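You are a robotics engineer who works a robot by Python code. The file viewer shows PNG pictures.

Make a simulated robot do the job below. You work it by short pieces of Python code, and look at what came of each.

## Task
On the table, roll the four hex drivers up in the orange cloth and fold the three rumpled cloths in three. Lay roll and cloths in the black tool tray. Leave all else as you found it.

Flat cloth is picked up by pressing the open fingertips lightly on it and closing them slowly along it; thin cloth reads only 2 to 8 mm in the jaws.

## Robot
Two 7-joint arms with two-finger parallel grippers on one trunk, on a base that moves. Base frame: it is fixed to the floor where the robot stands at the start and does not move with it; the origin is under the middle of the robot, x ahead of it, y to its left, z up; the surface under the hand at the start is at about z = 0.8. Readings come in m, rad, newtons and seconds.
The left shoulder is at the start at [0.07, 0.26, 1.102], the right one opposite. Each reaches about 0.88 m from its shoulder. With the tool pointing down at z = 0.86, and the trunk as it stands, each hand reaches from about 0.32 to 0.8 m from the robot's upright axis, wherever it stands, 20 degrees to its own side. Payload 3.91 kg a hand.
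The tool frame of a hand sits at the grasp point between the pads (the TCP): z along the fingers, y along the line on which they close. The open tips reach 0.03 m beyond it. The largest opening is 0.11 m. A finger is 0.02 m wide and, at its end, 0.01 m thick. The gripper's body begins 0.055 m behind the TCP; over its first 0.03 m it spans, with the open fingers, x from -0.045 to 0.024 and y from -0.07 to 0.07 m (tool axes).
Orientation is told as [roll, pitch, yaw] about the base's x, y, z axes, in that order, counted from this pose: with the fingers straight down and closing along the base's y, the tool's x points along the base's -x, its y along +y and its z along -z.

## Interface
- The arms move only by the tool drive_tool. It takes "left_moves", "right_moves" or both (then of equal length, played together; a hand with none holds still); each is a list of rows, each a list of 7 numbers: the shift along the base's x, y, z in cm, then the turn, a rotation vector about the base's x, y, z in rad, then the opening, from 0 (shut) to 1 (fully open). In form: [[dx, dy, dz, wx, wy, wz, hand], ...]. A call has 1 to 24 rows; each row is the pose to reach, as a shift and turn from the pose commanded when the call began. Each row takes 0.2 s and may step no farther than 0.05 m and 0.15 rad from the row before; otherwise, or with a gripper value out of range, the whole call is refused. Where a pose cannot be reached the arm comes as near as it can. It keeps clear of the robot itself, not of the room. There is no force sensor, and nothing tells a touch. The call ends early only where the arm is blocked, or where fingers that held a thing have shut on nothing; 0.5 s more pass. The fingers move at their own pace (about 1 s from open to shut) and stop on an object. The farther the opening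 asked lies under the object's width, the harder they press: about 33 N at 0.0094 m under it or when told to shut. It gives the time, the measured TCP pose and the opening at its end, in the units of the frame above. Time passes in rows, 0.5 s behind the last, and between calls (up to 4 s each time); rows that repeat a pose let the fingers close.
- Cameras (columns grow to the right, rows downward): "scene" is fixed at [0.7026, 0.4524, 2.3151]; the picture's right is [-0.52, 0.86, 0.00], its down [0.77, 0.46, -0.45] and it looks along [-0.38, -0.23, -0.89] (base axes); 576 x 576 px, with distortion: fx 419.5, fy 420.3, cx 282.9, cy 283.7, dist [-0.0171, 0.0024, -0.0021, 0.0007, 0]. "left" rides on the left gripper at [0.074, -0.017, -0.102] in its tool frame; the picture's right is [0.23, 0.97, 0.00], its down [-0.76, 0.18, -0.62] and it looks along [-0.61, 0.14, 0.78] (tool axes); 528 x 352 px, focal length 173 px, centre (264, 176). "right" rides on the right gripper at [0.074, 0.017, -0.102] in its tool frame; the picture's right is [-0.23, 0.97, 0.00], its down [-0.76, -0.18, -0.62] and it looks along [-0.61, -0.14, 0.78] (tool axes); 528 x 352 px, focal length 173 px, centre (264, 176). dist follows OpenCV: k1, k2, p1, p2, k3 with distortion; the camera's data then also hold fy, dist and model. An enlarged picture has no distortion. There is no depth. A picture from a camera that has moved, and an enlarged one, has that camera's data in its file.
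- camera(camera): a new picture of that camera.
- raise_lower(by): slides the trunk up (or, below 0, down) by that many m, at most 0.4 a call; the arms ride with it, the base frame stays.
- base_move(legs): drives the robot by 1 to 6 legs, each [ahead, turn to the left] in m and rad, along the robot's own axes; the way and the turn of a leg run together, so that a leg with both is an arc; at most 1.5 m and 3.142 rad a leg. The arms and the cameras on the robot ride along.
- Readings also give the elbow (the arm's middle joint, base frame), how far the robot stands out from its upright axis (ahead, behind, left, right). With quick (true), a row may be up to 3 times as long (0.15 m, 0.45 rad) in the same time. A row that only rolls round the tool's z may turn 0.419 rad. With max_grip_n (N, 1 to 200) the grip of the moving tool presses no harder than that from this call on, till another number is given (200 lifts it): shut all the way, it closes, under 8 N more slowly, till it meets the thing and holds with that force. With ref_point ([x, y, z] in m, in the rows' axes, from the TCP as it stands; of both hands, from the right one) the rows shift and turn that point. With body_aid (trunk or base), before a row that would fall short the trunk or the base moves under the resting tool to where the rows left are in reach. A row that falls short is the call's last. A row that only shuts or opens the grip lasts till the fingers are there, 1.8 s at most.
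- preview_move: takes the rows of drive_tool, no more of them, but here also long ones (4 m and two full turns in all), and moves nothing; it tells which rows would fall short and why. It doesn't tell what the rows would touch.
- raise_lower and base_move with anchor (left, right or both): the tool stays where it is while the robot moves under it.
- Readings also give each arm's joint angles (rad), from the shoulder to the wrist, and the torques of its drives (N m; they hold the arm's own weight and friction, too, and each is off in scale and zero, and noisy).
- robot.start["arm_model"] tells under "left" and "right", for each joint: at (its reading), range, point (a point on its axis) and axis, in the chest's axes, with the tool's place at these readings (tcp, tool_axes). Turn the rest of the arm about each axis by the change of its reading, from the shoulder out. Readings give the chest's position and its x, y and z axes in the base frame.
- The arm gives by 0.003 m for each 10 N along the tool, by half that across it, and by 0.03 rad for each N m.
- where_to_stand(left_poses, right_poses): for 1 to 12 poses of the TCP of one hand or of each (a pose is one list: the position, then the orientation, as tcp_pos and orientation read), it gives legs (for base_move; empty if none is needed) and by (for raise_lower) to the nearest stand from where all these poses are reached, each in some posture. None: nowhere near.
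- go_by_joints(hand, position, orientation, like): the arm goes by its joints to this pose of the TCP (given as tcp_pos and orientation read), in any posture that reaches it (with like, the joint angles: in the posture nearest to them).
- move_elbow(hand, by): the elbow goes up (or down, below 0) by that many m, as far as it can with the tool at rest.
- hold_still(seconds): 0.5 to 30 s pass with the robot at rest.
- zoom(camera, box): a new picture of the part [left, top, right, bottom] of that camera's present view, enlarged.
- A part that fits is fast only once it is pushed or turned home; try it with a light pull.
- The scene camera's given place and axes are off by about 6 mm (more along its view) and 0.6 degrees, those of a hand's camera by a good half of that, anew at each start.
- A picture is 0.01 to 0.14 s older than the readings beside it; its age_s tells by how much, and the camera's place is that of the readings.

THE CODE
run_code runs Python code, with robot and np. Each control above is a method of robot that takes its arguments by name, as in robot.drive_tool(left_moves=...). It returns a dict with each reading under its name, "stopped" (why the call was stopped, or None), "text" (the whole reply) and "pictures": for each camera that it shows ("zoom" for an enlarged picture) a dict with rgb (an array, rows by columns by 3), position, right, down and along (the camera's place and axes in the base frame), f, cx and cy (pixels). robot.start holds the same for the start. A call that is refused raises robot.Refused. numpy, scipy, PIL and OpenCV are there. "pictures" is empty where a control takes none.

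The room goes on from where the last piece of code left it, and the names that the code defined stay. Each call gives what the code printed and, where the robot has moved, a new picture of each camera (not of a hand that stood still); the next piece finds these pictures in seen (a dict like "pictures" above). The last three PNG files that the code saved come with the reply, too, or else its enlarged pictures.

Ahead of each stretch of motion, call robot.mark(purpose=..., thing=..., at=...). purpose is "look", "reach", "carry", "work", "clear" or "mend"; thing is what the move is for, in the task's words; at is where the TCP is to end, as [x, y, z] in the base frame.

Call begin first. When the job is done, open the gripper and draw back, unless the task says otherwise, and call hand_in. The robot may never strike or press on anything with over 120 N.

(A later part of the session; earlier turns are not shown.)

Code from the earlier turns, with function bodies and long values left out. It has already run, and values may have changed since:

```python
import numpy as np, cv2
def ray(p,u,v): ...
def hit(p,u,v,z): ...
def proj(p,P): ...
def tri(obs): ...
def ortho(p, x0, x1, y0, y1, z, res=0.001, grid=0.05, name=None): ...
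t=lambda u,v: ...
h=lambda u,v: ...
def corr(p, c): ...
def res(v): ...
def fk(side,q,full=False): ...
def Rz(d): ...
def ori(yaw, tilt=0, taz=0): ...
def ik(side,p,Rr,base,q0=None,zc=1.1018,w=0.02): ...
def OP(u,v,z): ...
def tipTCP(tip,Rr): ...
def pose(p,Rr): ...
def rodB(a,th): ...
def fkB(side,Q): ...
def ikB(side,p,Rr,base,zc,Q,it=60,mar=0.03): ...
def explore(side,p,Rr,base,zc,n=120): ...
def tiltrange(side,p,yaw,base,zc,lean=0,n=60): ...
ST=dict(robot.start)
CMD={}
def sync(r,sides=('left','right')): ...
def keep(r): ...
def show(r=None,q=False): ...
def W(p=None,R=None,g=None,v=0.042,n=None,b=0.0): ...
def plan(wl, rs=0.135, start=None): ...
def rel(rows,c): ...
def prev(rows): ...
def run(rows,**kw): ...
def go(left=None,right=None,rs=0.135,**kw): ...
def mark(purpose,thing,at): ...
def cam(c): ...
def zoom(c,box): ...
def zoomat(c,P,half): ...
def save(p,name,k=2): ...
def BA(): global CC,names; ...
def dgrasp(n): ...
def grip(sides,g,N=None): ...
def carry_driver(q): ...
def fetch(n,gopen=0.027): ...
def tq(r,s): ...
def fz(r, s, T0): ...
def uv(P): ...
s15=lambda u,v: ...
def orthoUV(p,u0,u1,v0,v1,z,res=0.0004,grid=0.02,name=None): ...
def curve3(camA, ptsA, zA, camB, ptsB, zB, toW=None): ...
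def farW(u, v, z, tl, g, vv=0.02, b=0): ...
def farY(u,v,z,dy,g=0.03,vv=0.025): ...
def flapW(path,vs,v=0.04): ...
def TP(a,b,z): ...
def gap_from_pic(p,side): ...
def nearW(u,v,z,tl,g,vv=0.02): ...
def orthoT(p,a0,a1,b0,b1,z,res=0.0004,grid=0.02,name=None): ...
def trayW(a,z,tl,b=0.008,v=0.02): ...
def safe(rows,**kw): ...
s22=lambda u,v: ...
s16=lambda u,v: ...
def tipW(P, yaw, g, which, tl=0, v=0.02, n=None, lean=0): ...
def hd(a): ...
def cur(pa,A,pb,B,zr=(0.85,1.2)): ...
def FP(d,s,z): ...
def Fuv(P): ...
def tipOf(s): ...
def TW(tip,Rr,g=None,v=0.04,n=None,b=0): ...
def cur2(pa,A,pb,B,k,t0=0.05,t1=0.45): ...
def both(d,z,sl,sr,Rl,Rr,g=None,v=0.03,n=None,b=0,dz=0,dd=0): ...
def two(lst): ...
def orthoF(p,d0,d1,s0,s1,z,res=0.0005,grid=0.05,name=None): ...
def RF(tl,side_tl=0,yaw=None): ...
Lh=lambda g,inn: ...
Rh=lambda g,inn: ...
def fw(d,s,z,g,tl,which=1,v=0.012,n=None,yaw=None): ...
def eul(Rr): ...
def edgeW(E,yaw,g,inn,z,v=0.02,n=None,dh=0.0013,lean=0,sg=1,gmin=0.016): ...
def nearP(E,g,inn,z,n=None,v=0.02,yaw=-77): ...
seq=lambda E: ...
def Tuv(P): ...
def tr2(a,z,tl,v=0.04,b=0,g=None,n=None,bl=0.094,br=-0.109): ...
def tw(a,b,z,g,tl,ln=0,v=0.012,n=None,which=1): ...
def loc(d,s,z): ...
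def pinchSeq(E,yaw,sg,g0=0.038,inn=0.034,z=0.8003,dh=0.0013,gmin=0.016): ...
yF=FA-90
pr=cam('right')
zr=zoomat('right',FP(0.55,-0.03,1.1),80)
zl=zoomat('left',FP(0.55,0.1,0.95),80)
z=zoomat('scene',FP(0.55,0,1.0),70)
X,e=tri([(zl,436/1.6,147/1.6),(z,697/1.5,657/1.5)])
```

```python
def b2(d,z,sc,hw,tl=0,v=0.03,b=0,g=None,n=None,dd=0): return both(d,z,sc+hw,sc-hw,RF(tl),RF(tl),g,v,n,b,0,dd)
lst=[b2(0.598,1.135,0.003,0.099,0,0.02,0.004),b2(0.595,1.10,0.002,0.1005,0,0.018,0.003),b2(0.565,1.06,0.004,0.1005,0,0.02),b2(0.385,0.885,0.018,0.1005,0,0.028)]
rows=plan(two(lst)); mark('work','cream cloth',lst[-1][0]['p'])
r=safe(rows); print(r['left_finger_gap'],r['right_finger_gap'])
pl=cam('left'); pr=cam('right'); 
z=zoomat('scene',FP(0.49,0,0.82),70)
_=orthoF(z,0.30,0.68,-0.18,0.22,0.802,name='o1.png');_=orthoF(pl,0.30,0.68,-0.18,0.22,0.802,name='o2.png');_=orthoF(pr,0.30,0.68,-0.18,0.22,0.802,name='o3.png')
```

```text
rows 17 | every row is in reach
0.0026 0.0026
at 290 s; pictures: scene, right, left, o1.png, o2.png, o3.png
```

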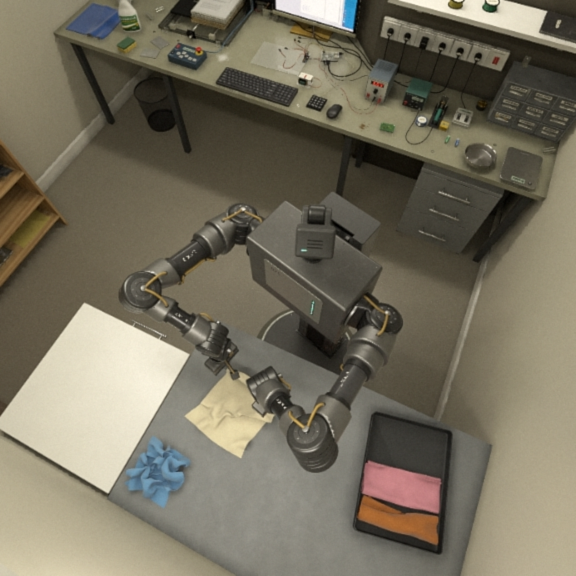

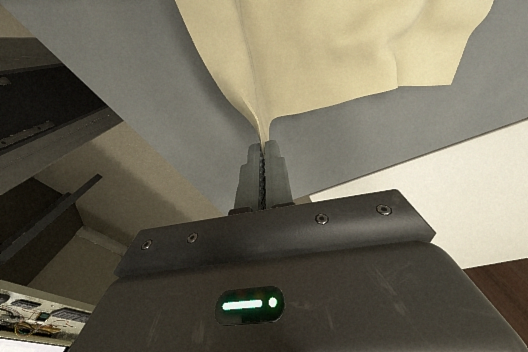

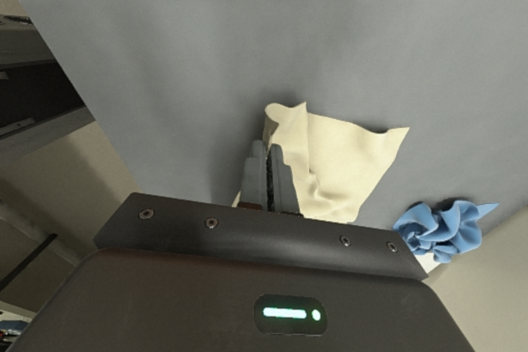

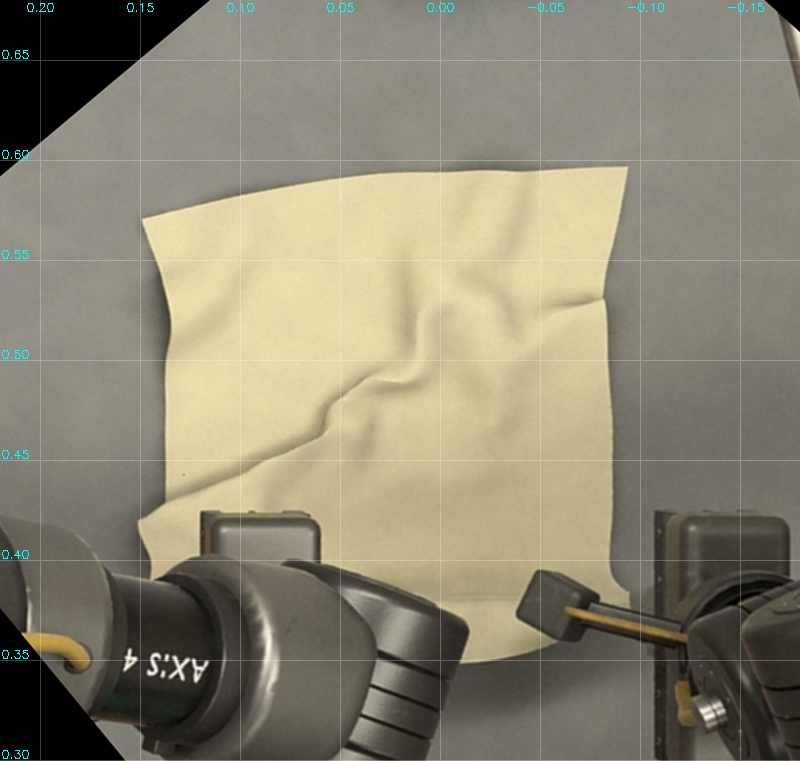

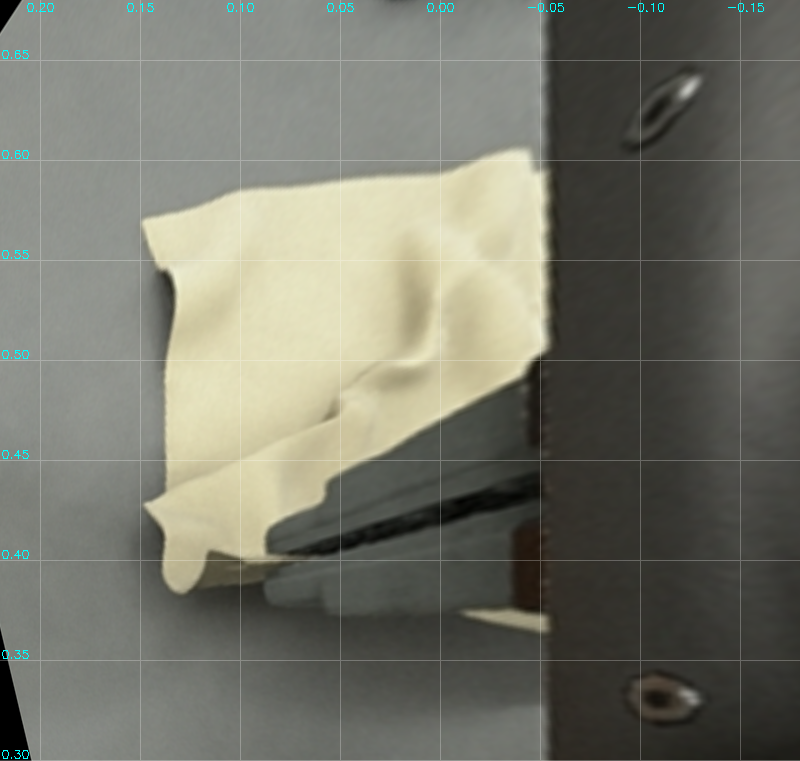

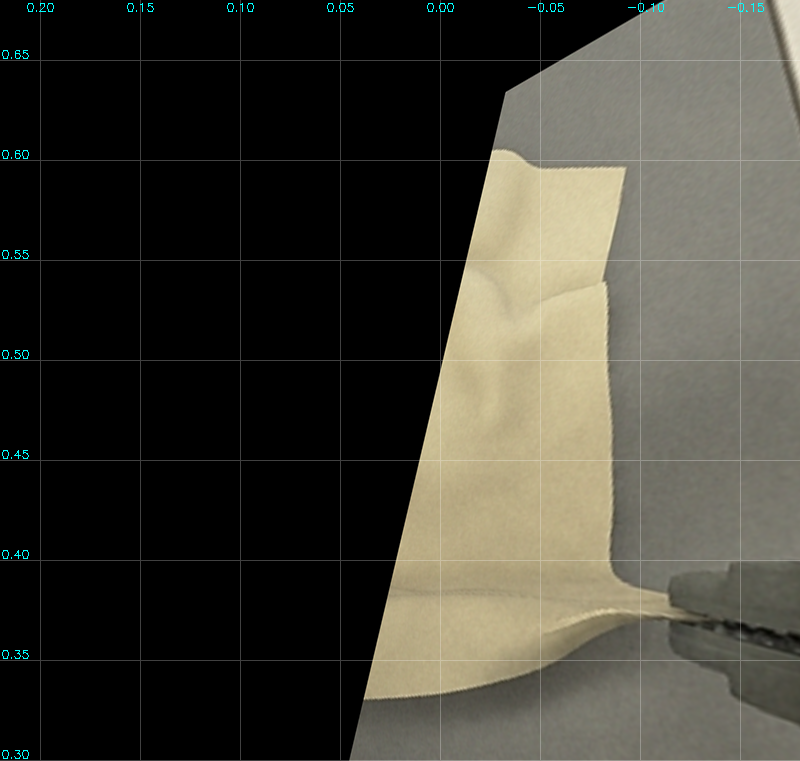

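```python
lst=[b2(0.348,0.872,0.020,0.102,0,0.014,dd=0.012)]
rows=plan(two(lst)); mark('work','cream cloth',lst[-1][0]['p'])
r=safe(rows); print(r['left_finger_gap'],r['right_finger_gap'])
pl=cam('left'); pr=cam('right'); 
z=zoomat('scene',FP(0.49,0,0.82),70)
_=orthoF(z,0.28,0.66,-0.18,0.22,0.802,name='o1.png');save(pl,'l.png',2);save(pr,'r.png',2)
```

```text
rows 3 | every row is in reach
0.0026 0.0026
at 292 s; pictures: scene, right, left, o1.png, l.png, r.png
```

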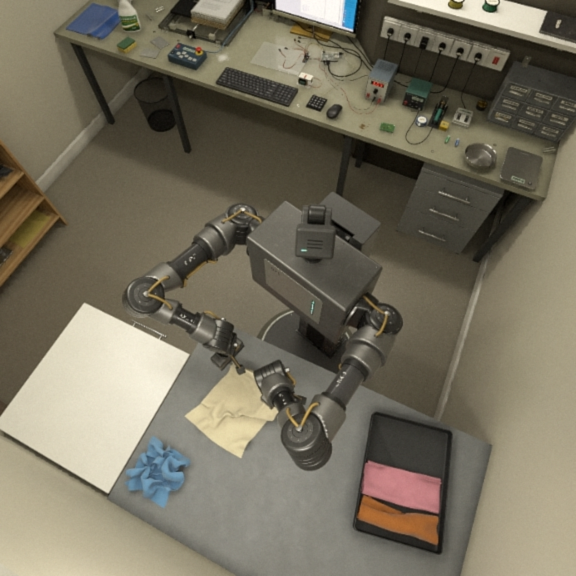

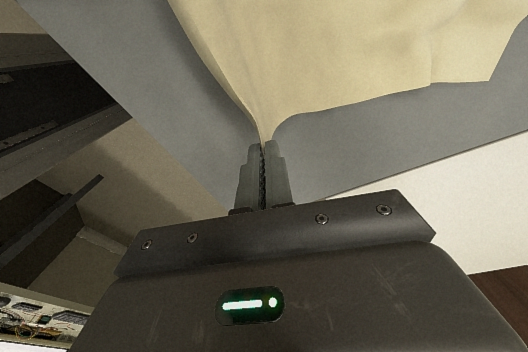

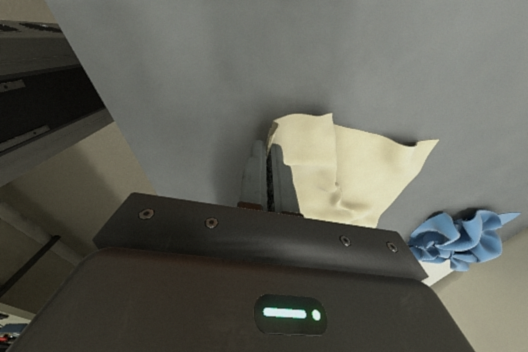

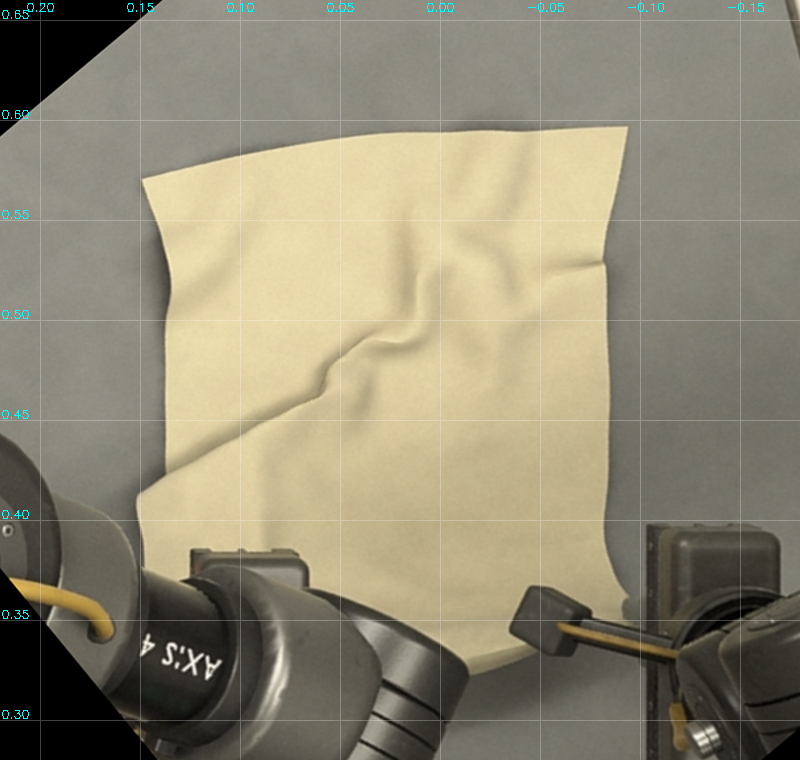

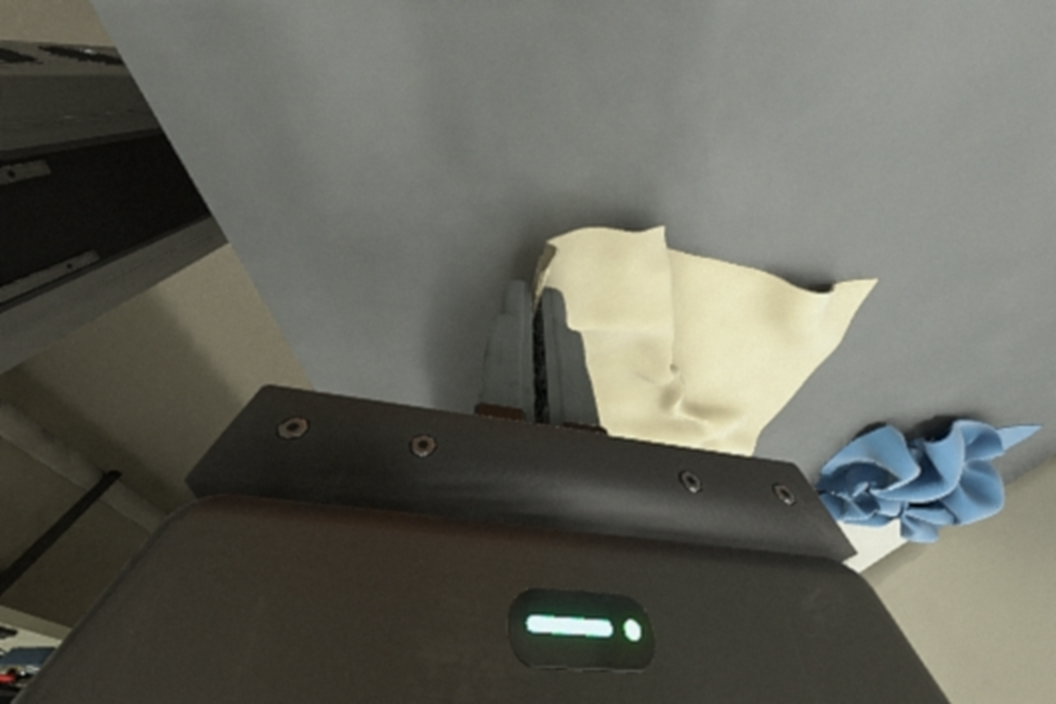

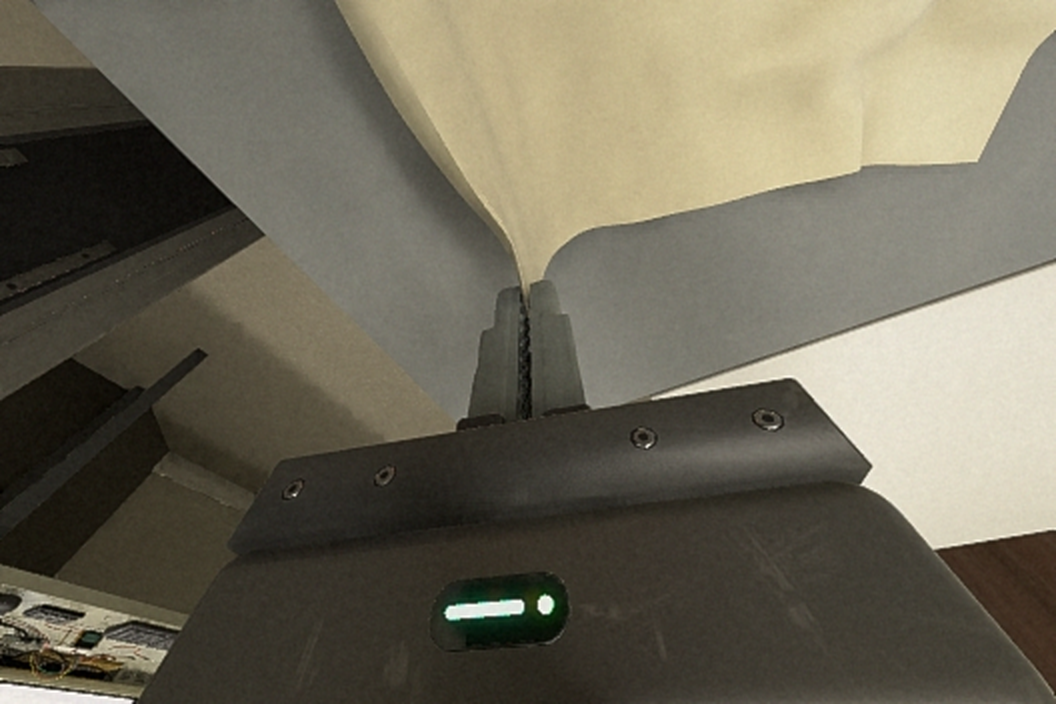

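```python
lst=[both(0.312,0.882,0.128,-0.078,RF(-4),RF(-4),v=0.014,dd=0.014)]
rows=plan(two(lst)); mark('work','cream cloth',lst[-1][0]['p'])
r=safe(rows); print(r['left_finger_gap'],r['right_finger_gap'])
pl=cam('left'); pr=cam('right'); 
z=zoomat('scene',FP(0.49,0,0.82),70)
_=orthoF(z,0.28,0.66,-0.18,0.22,0.802,name='o1.png');save(pl,'l.png',2);save(pr,'r.png',2)
```

```text
rows 3 | every row is in reach
0.0026 0.0026
at 293 s; pictures: scene, right, left, o1.png, l.png, r.png
```

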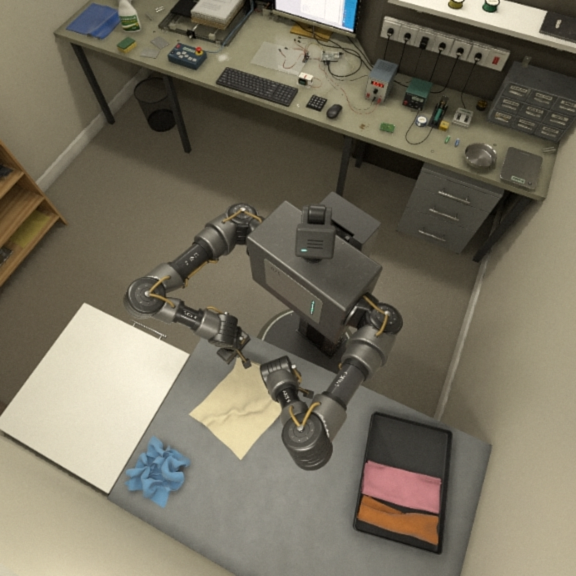

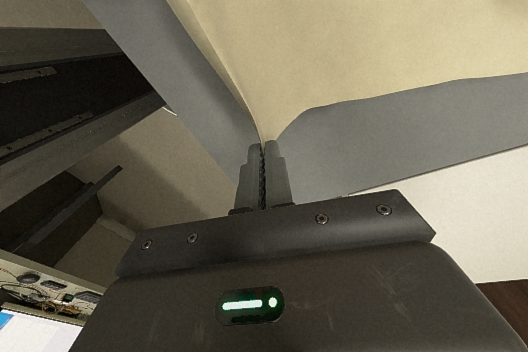

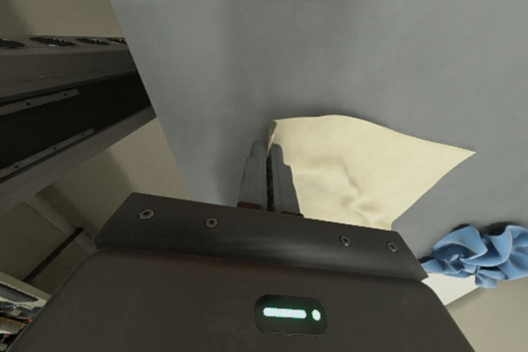

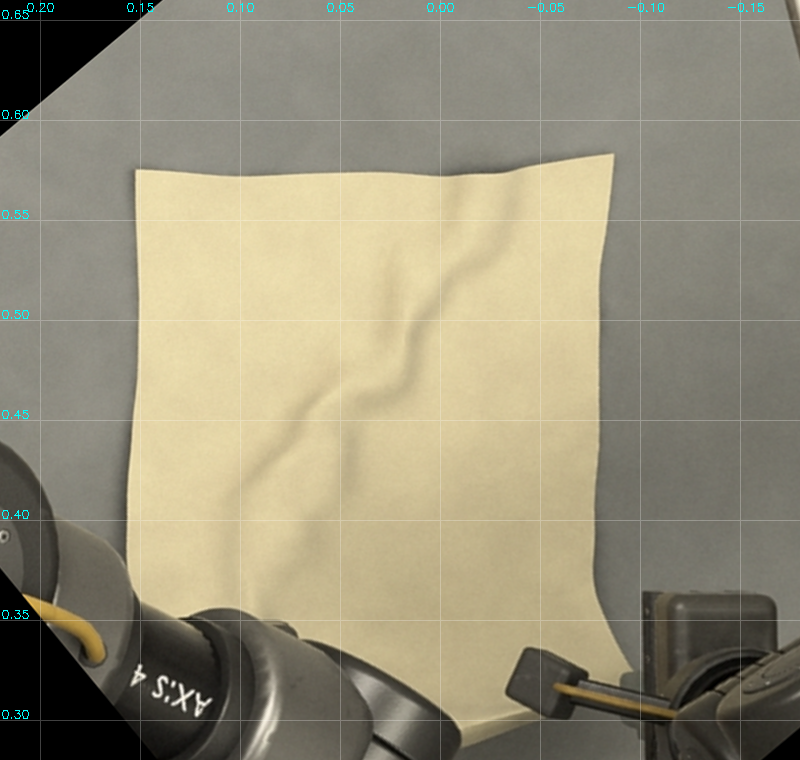

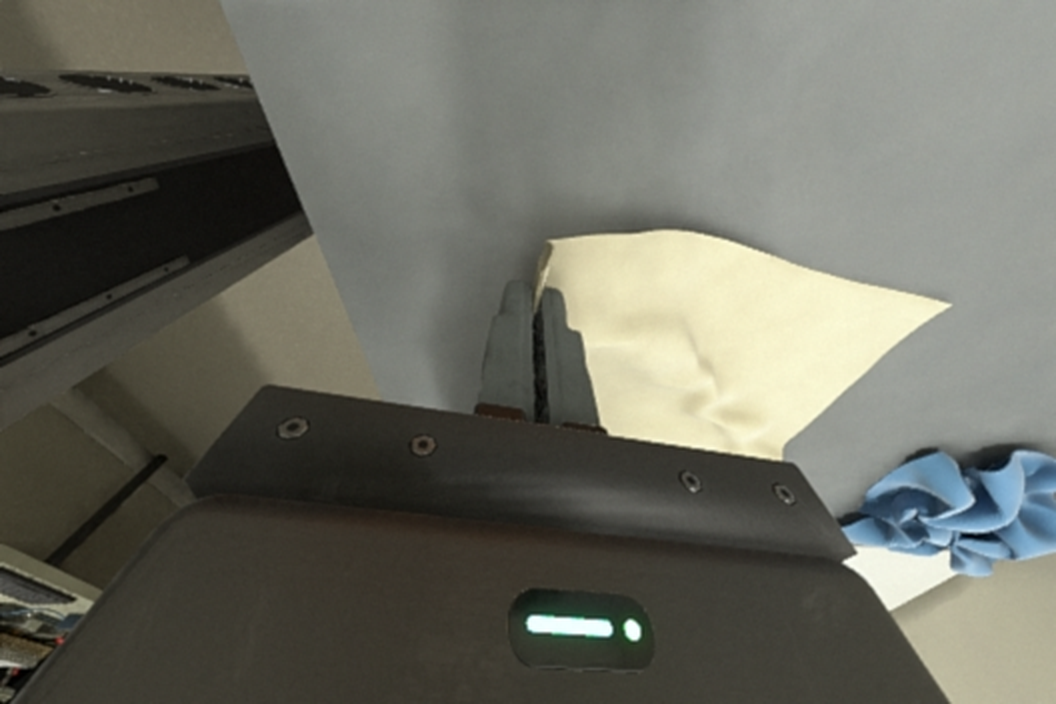

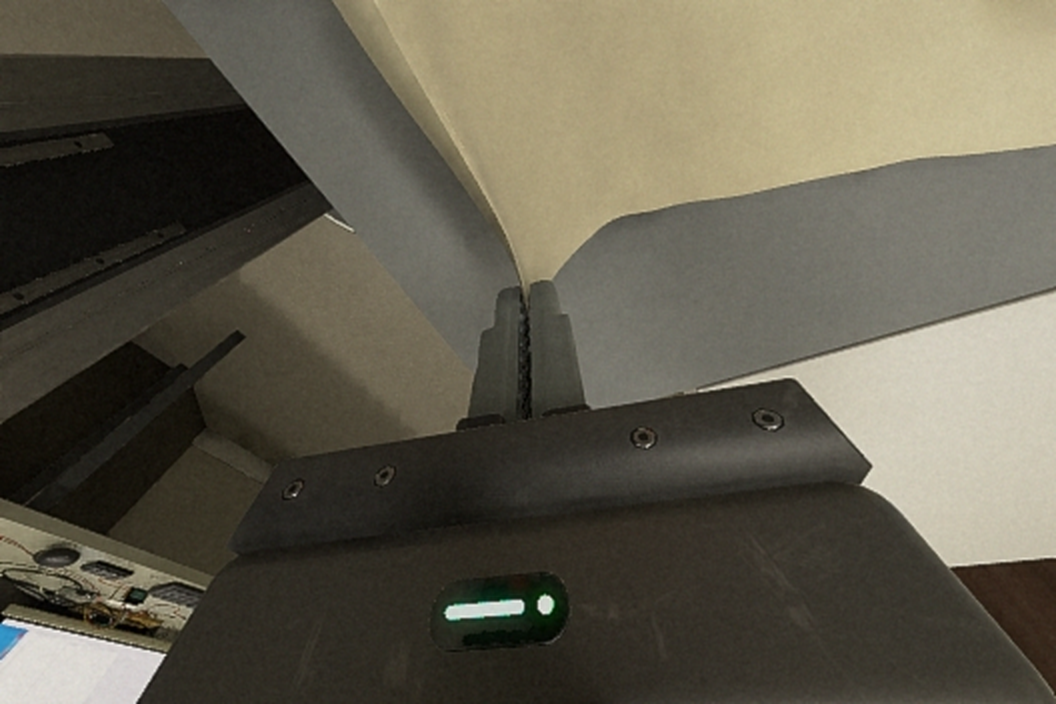

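```python
lst=[both(0.36,0.884,0.131,-0.072,RF(-4),RF(-4),v=0.025,dd=0.006,b=0.004),both(0.405,0.853,0.133,-0.069,RF(-6),RF(-6),v=0.02,dd=0.004,b=0.003),both(0.43,0.816,0.134,-0.068,RF(-8),RF(-8),v=0.016,dd=0.004)]
rows=plan(two(lst)); mark('work','cream cloth',lst[-1][0]['p'])
r=safe(rows); print(r['left_finger_gap'],r['right_finger_gap'])
pl=cam('left'); pr=cam('right'); 
z=zoomat('scene',FP(0.46,0.03,0.82),70)
_=orthoF(z,0.28,0.66,-0.18,0.22,0.803,name='o1.png');_=orthoF(pl,0.28,0.66,-0.18,0.22,0.804,name='o2.png');_=orthoF(pr,0.28,0.66,-0.18,0.22,0.804,name='o3.png')
```

```text
rows 8 | every row is in reach
0.0026 0.0026
at 295 s; pictures: scene, right, left, o1.png, o2.png, o3.png
```

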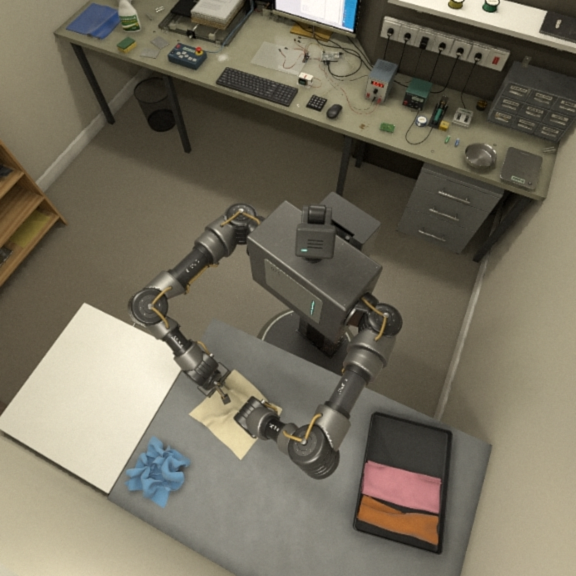

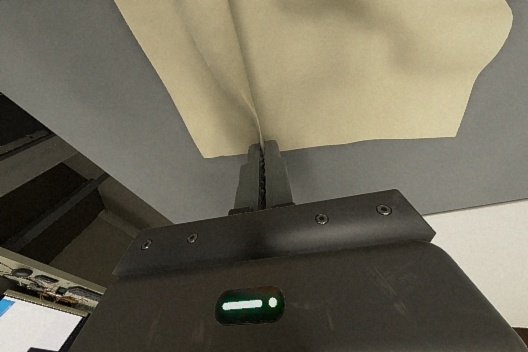

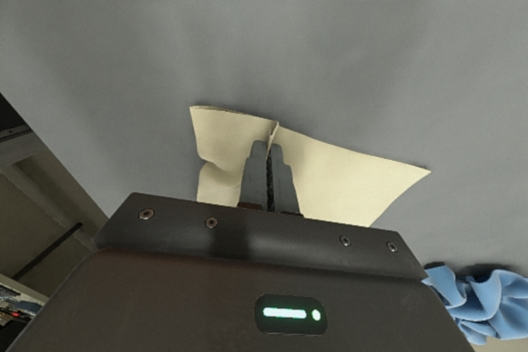

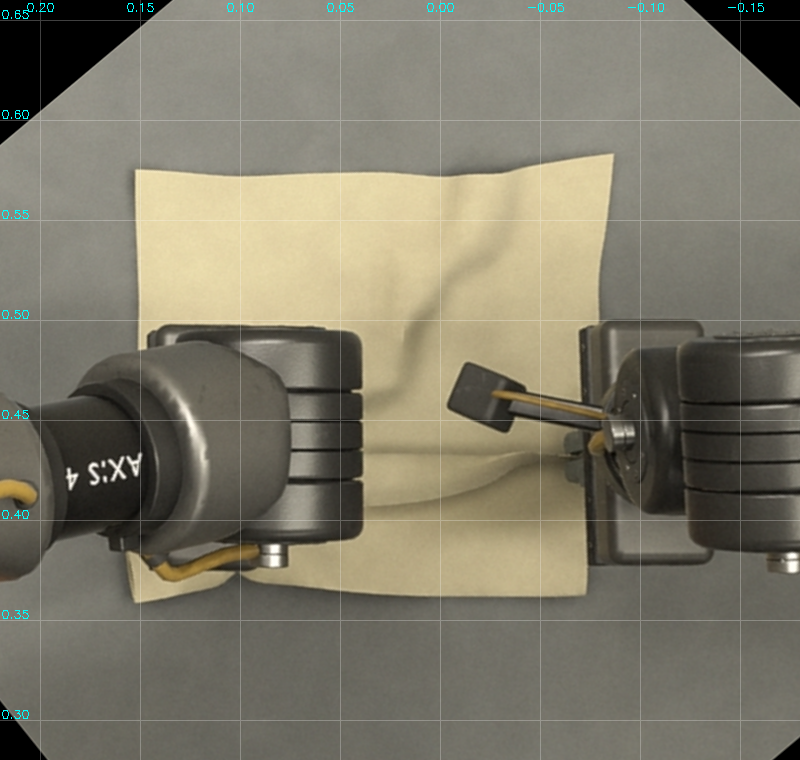

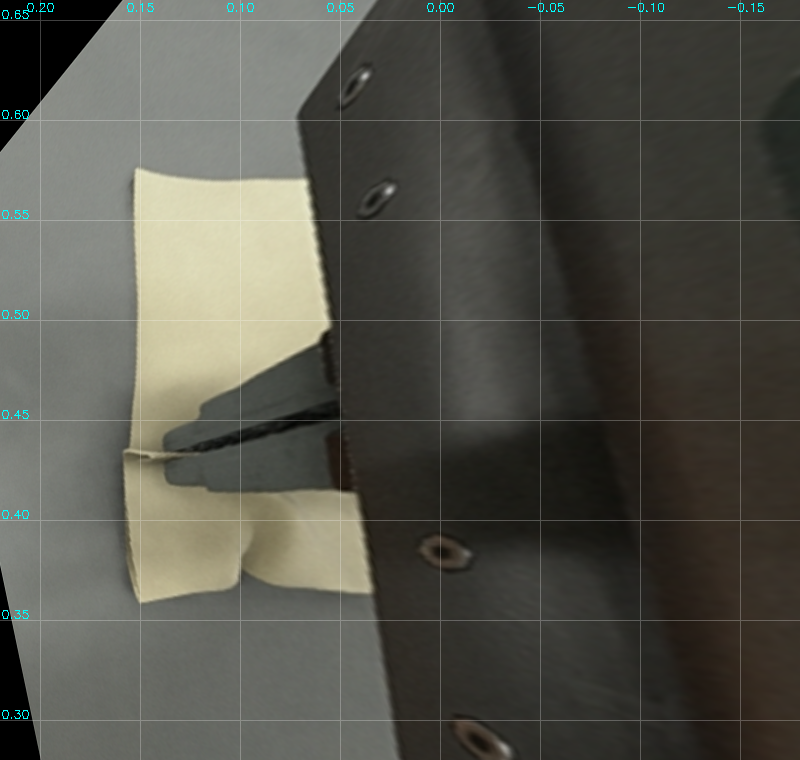

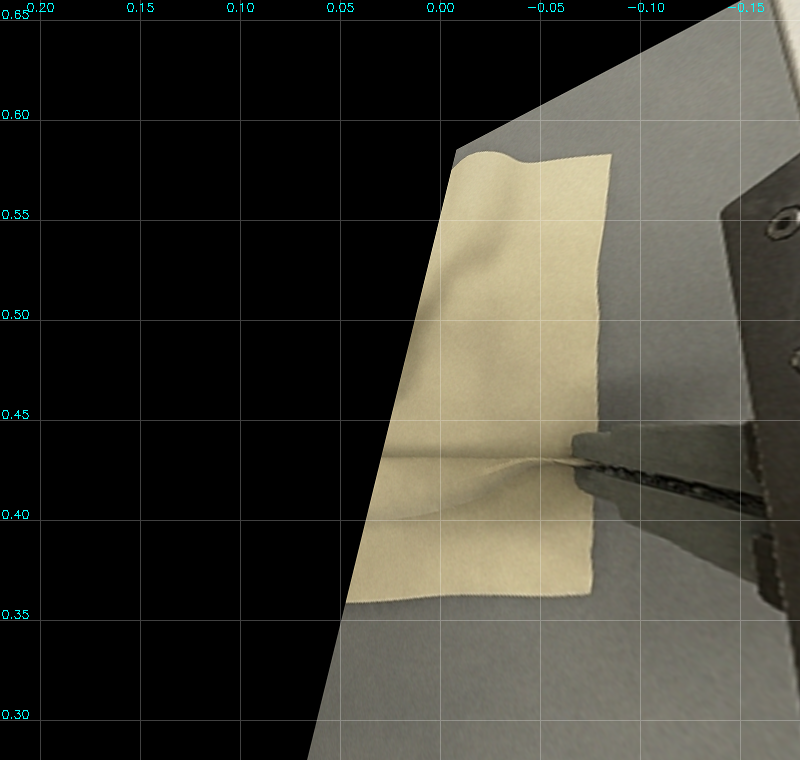

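```python
def brush(d,s,z,dr,ds=0.0,tl0=0):
    # dr=+1: sweep away from the robot with the near finger; -1: toward it with the far finger
    w=-dr
    return [fw(d,s+ds,z+0.0045,0.0,tl0,w,n=2),fw(d,s+ds,z+0.0015,0.012,0,w,n=1),fw(d+dr*0.002,s+ds,z,0.026,4*dr,w,n=1),fw(d+dr*0.037,s+ds*1.2,z,0.03,4*dr,w,v=0.009),fw(d+dr*0.05,s+ds*1.2,z+0.0135,0.03,4*dr,w,v=0.02)]
EL=FP(0.574,0.137,0); ER=FP(0.581,-0.069,0); yl=yF-3; yr=yF+7
L=brush(0.43,0.134,0.8068,1,0.003,-4)+[edgeW(EL,yl,0.038,0.034,0.826,v=0.03)]
R=brush(0.434,-0.068,0.8068,1,-0.002,-4)+[edgeW(ER,yr,0.038,0.034,0.826,v=0.03)]
rows=plan({'left':L,'right':R}); mark('work','cream cloth',L[-2]['p'])
r=safe(rows); print(r['left_finger_gap'],r['right_finger_gap'])
pl=cam('left'); pr=cam('right'); 
z=zoomat('scene',FP(0.46,0.03,0.82),70)
_=orthoF(z,0.32,0.62,-0.14,0.2,0.803,res=0.0004,name='o1.png');_=orthoF(pl,0.32,0.62,-0.14,0.2,0.802,res=0.0004,name='o2.png');_=orthoF(pr,0.32,0.62,-0.14,0.2,0.802,res=0.0004,name='o3.png')
```

```text
rows 13 | every row is in reach
0.0384 0.0383
at 299 s; pictures: scene, right, left, o1.png, o2.png, o3.png
```

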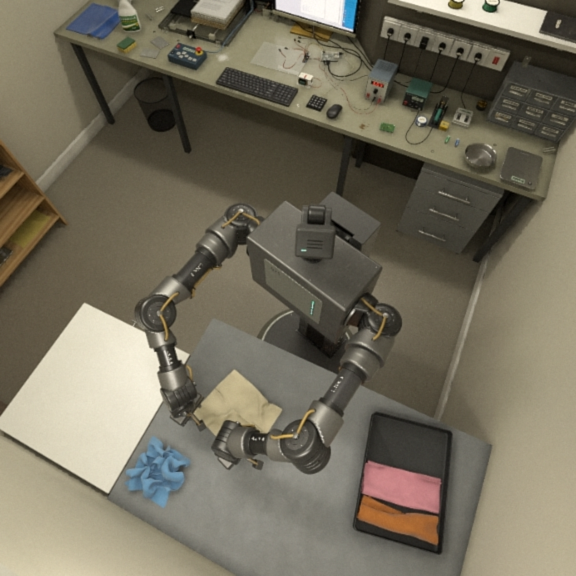

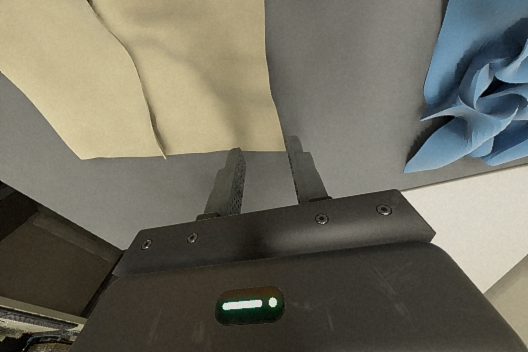

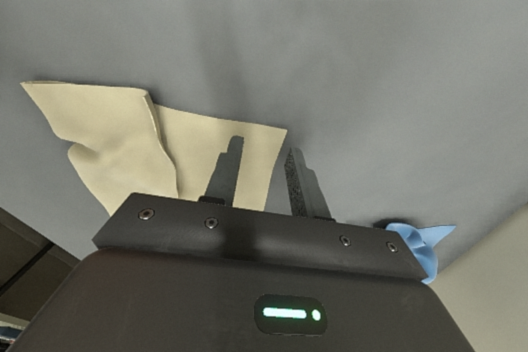

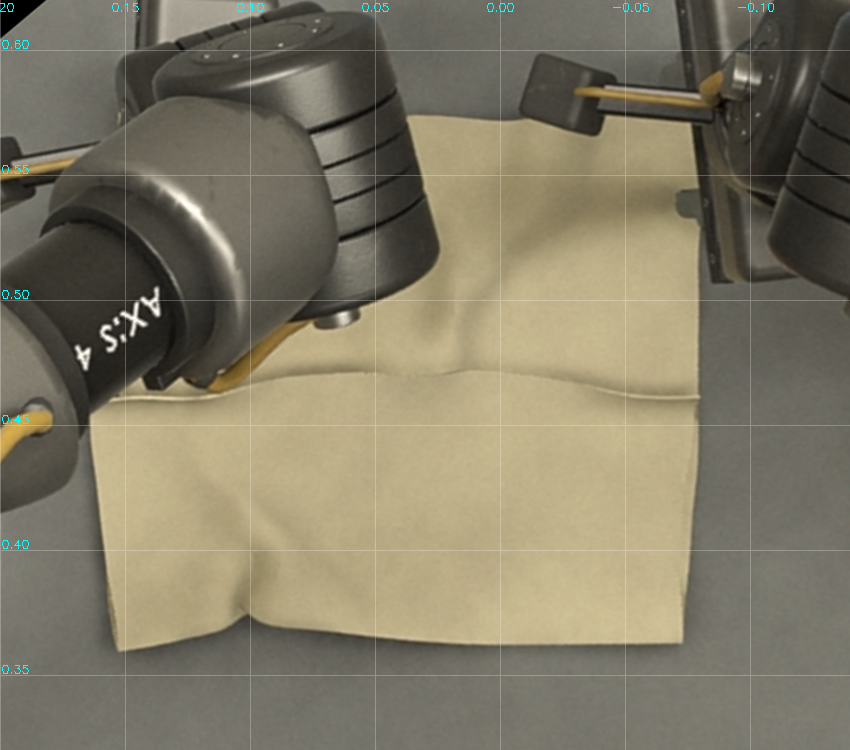

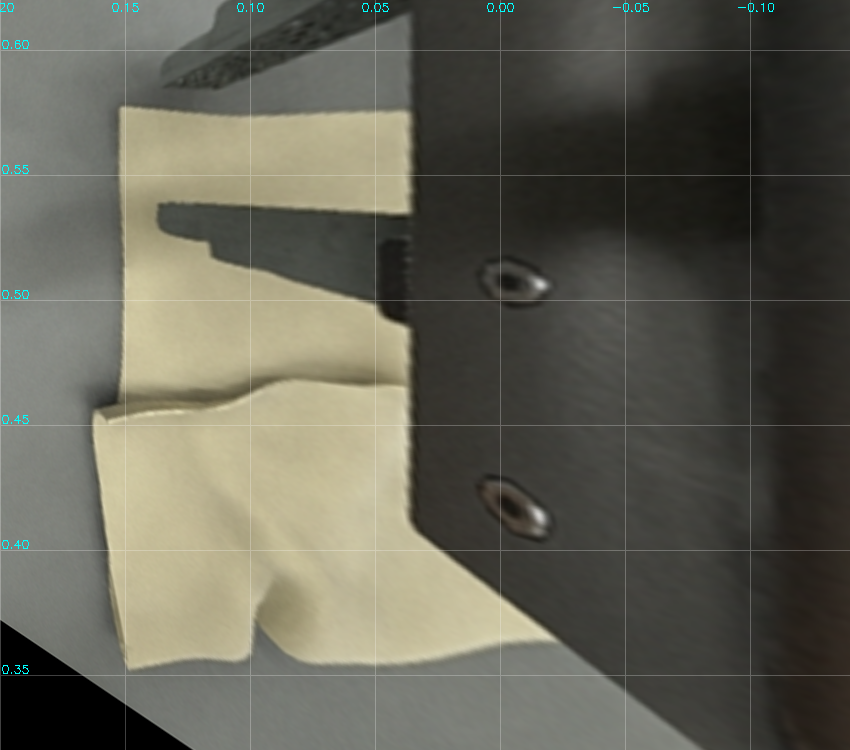

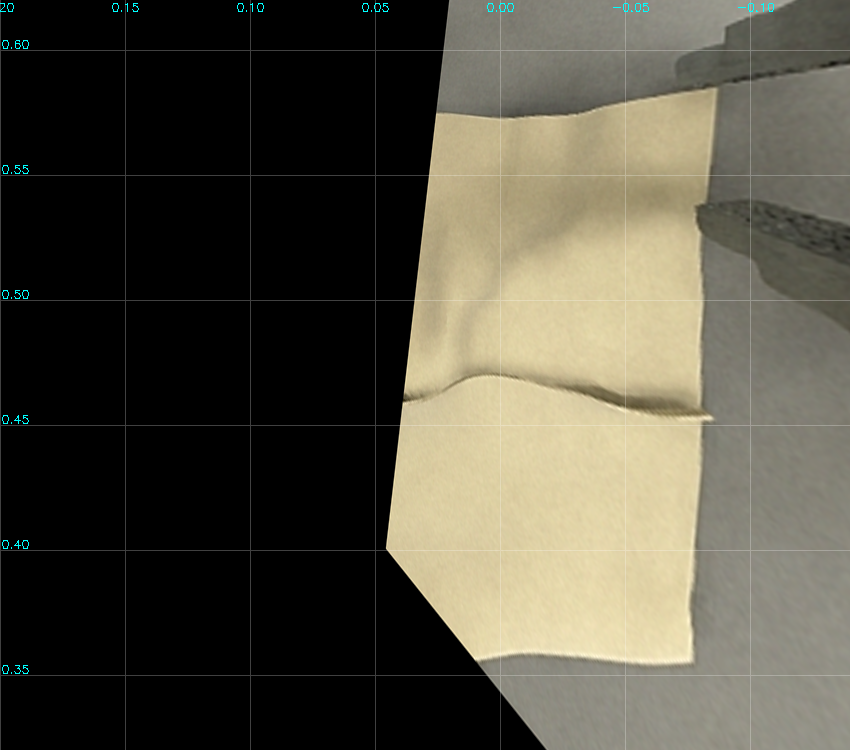

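```python
EL=FP(0.5755,0.137,0); ER=FP(0.582,-0.069,0)
L=[edgeW(EL,yl,0.038,0.034,0.814,v=0.015)]+pinchSeq(EL,yl,1); R=[edgeW(ER,yr,0.038,0.034,0.814,v=0.015)]+pinchSeq(ER,yr,1)
rows=plan({'left':L,'right':R}); mark('reach','cream cloth',L[-1]['p']); r=safe(rows); print(r['left_finger_gap'],r['right_finger_gap'])
zl=zoomat('left',tipOf('left'),45); zr=zoomat('right',tipOf('right'),45); save(zl,'l.png',1.2); save(zr,'r.png',1.2)
assert 0.0015<r['left_finger_gap']<0.006 and 0.0015<r['right_finger_gap']<0.006
def arc2(side,dfold,dend,send):
    d0,s0,_=Fuv(tipOf(side)); rad=d0-dfold; y0=np.degrees(CMD[side][1].as_euler('xyz')[2]); out=[]
    for f,(dd,zz,tl,v) in zip((0.15,0.4,0.6,0.85),((0.92,0.31,-2,0.013),(0.55,0.71,3,0.023),(0.05,0.88,9,0.022),(-0.44,0.70,14,0.022))):
        out.append(TW(FP(dfold+dd*rad,s0+(send-s0)*f,0.80+zz*rad),RF(tl,0,y0+(yF-y0)*f),v=v))
    return out+[TW(FP(dend,send,0.819),RF(16),v=0.018)]
L=arc2('left',0.472,0.407,0.141); R=arc2('right',0.472,0.403,-0.066)
rows=plan({'left':L,'right':R}); mark('work','cream cloth',L[-1]['p']); r=safe(rows); print(r['left_finger_gap'],r['right_finger_gap'])
z=zoomat('scene',FP(0.46,0.03,0.82),70); _=orthoF(z,0.32,0.62,-0.14,0.2,0.805,res=0.0004,name='o1.png')
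```

```text
rows 13 | every row is in reach
0.0026 0.0094
Traceback (most recent call last):
  File "code132", line 5, in <module>
    assert 0.0015<r['left_finger_gap']<0.006 and 0.0015<r['right_finger_gap']<0.006
           ^^^^^^^^^^^^^^^^^^^^^^^^^^^^^^^^^^^^^^^^^^^^^^^^^^^^^^^^^^^^^^^^^^^^^^^^
AssertionError
at 302 s; pictures: scene, right, left, l.png, r.png
```

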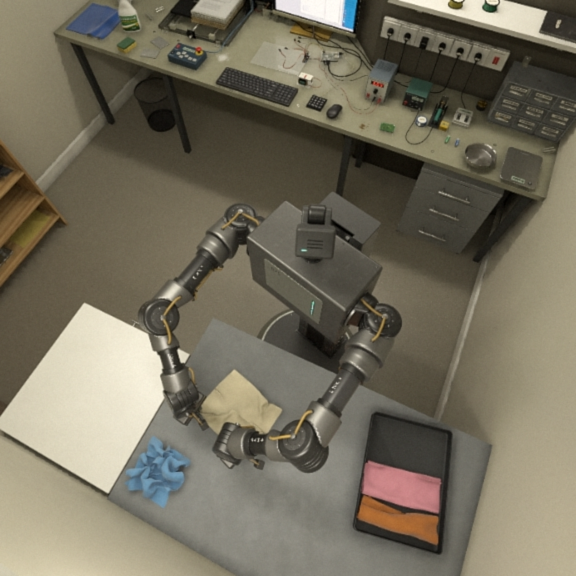

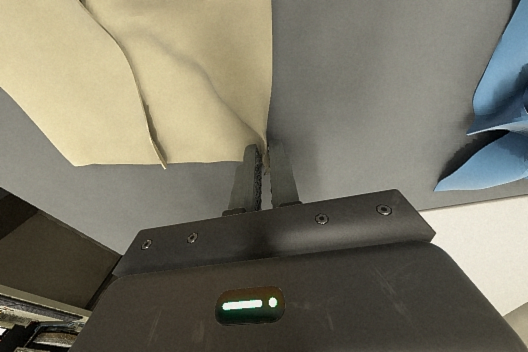

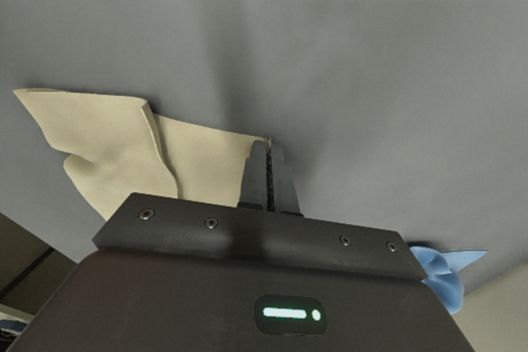

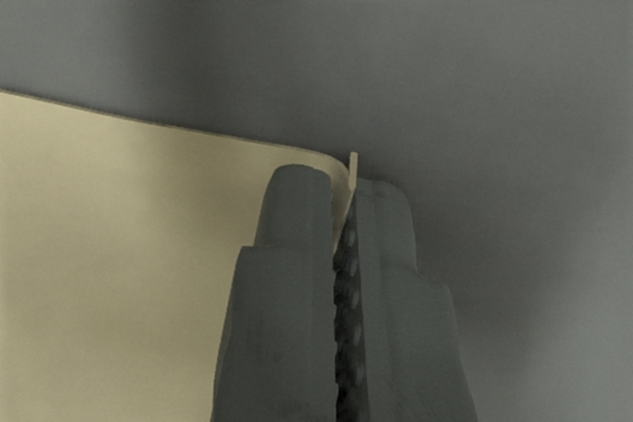

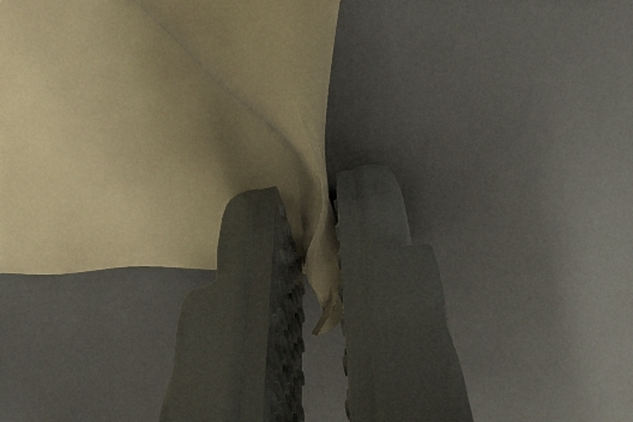

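```python
zr=zoomat('right',tipOf('right'),22); save(zr,'r0.png',1.6)
R=[W(CMD['right'][0]+[0,0,0.002],None,0.0,n=2)]
r=run(plan({'right':R})); print(r['left_finger_gap'],r['right_finger_gap'],r['right_tcp_pos'],CMD['right'][0])
zr=zoomat('right',tipOf('right'),22); save(zr,'r.png',1.6)
```

```text
0.0026 0.0094 [0.6484, 0.0606, 0.8323] [0.6485 0.0599 0.8322]
at 303 s; pictures: scene, r0.png, r.png
```

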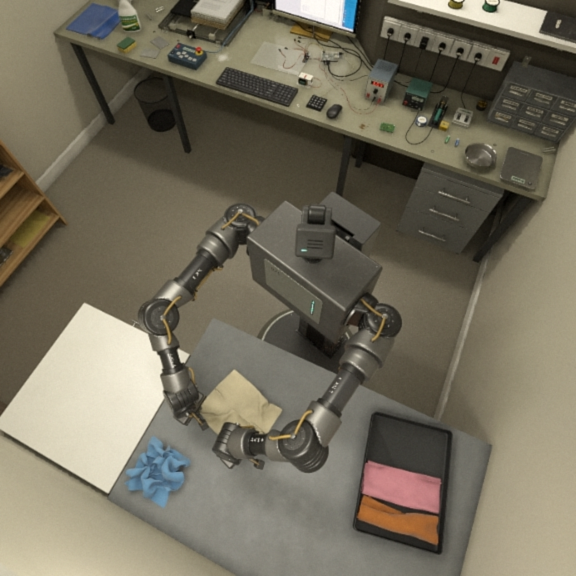

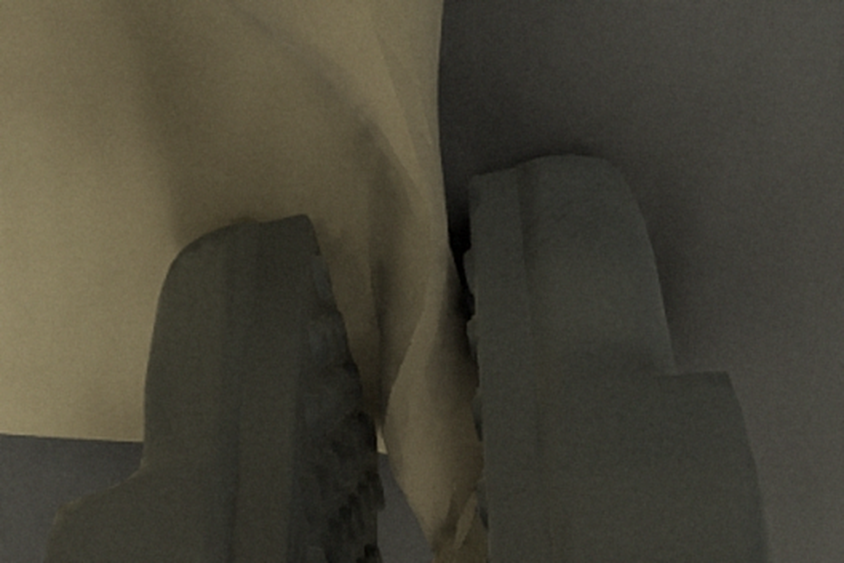

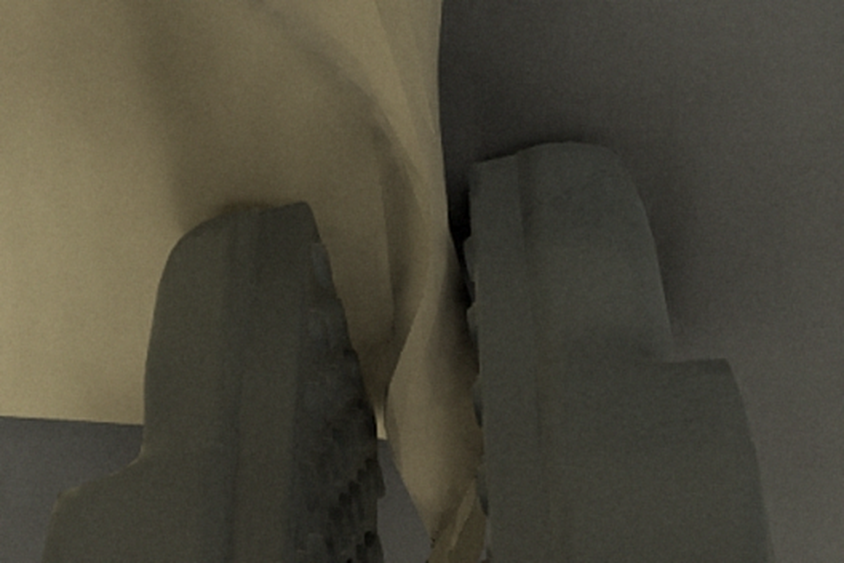

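```python
def arc2(side,dfold,dend,send):
    d0,s0,_=Fuv(tipOf(side)); rad=d0-dfold; y0=np.degrees(CMD[side][1].as_euler('xyz')[2]); out=[]
    for f,(dd,zz,tl,v) in zip((0.15,0.4,0.6,0.85),((0.92,0.31,-2,0.013),(0.55,0.71,3,0.023),(0.05,0.88,9,0.022),(-0.44,0.70,14,0.022))):
        out.append(TW(FP(dfold+dd*rad,s0+(send-s0)*f,0.80+zz*rad),RF(tl,0,y0+(yF-y0)*f),v=v))
    return out+[TW(FP(dend,send,0.819),RF(16),v=0.018)]
L=arc2('left',0.472,0.407,0.141); R=arc2('right',0.472,0.403,-0.066)
rows=plan({'left':L,'right':R}); mark('work','cream cloth',L[-1]['p']); r=safe(rows); print(r['left_finger_gap'],r['right_finger_gap'])
z=zoomat('scene',FP(0.46,0.03,0.82),70); _=orthoF(z,0.32,0.62,-0.14,0.2,0.805,res=0.0004,name='o1.png')
pl=cam('left'); pr=cam('right');save(pl,'l.png',2);save(pr,'r.png',2)
```

```text
rows 14 | every row is in reach
0.0026 0.0094
at 306 s; pictures: scene, right, left, o1.png, l.png, r.png
```

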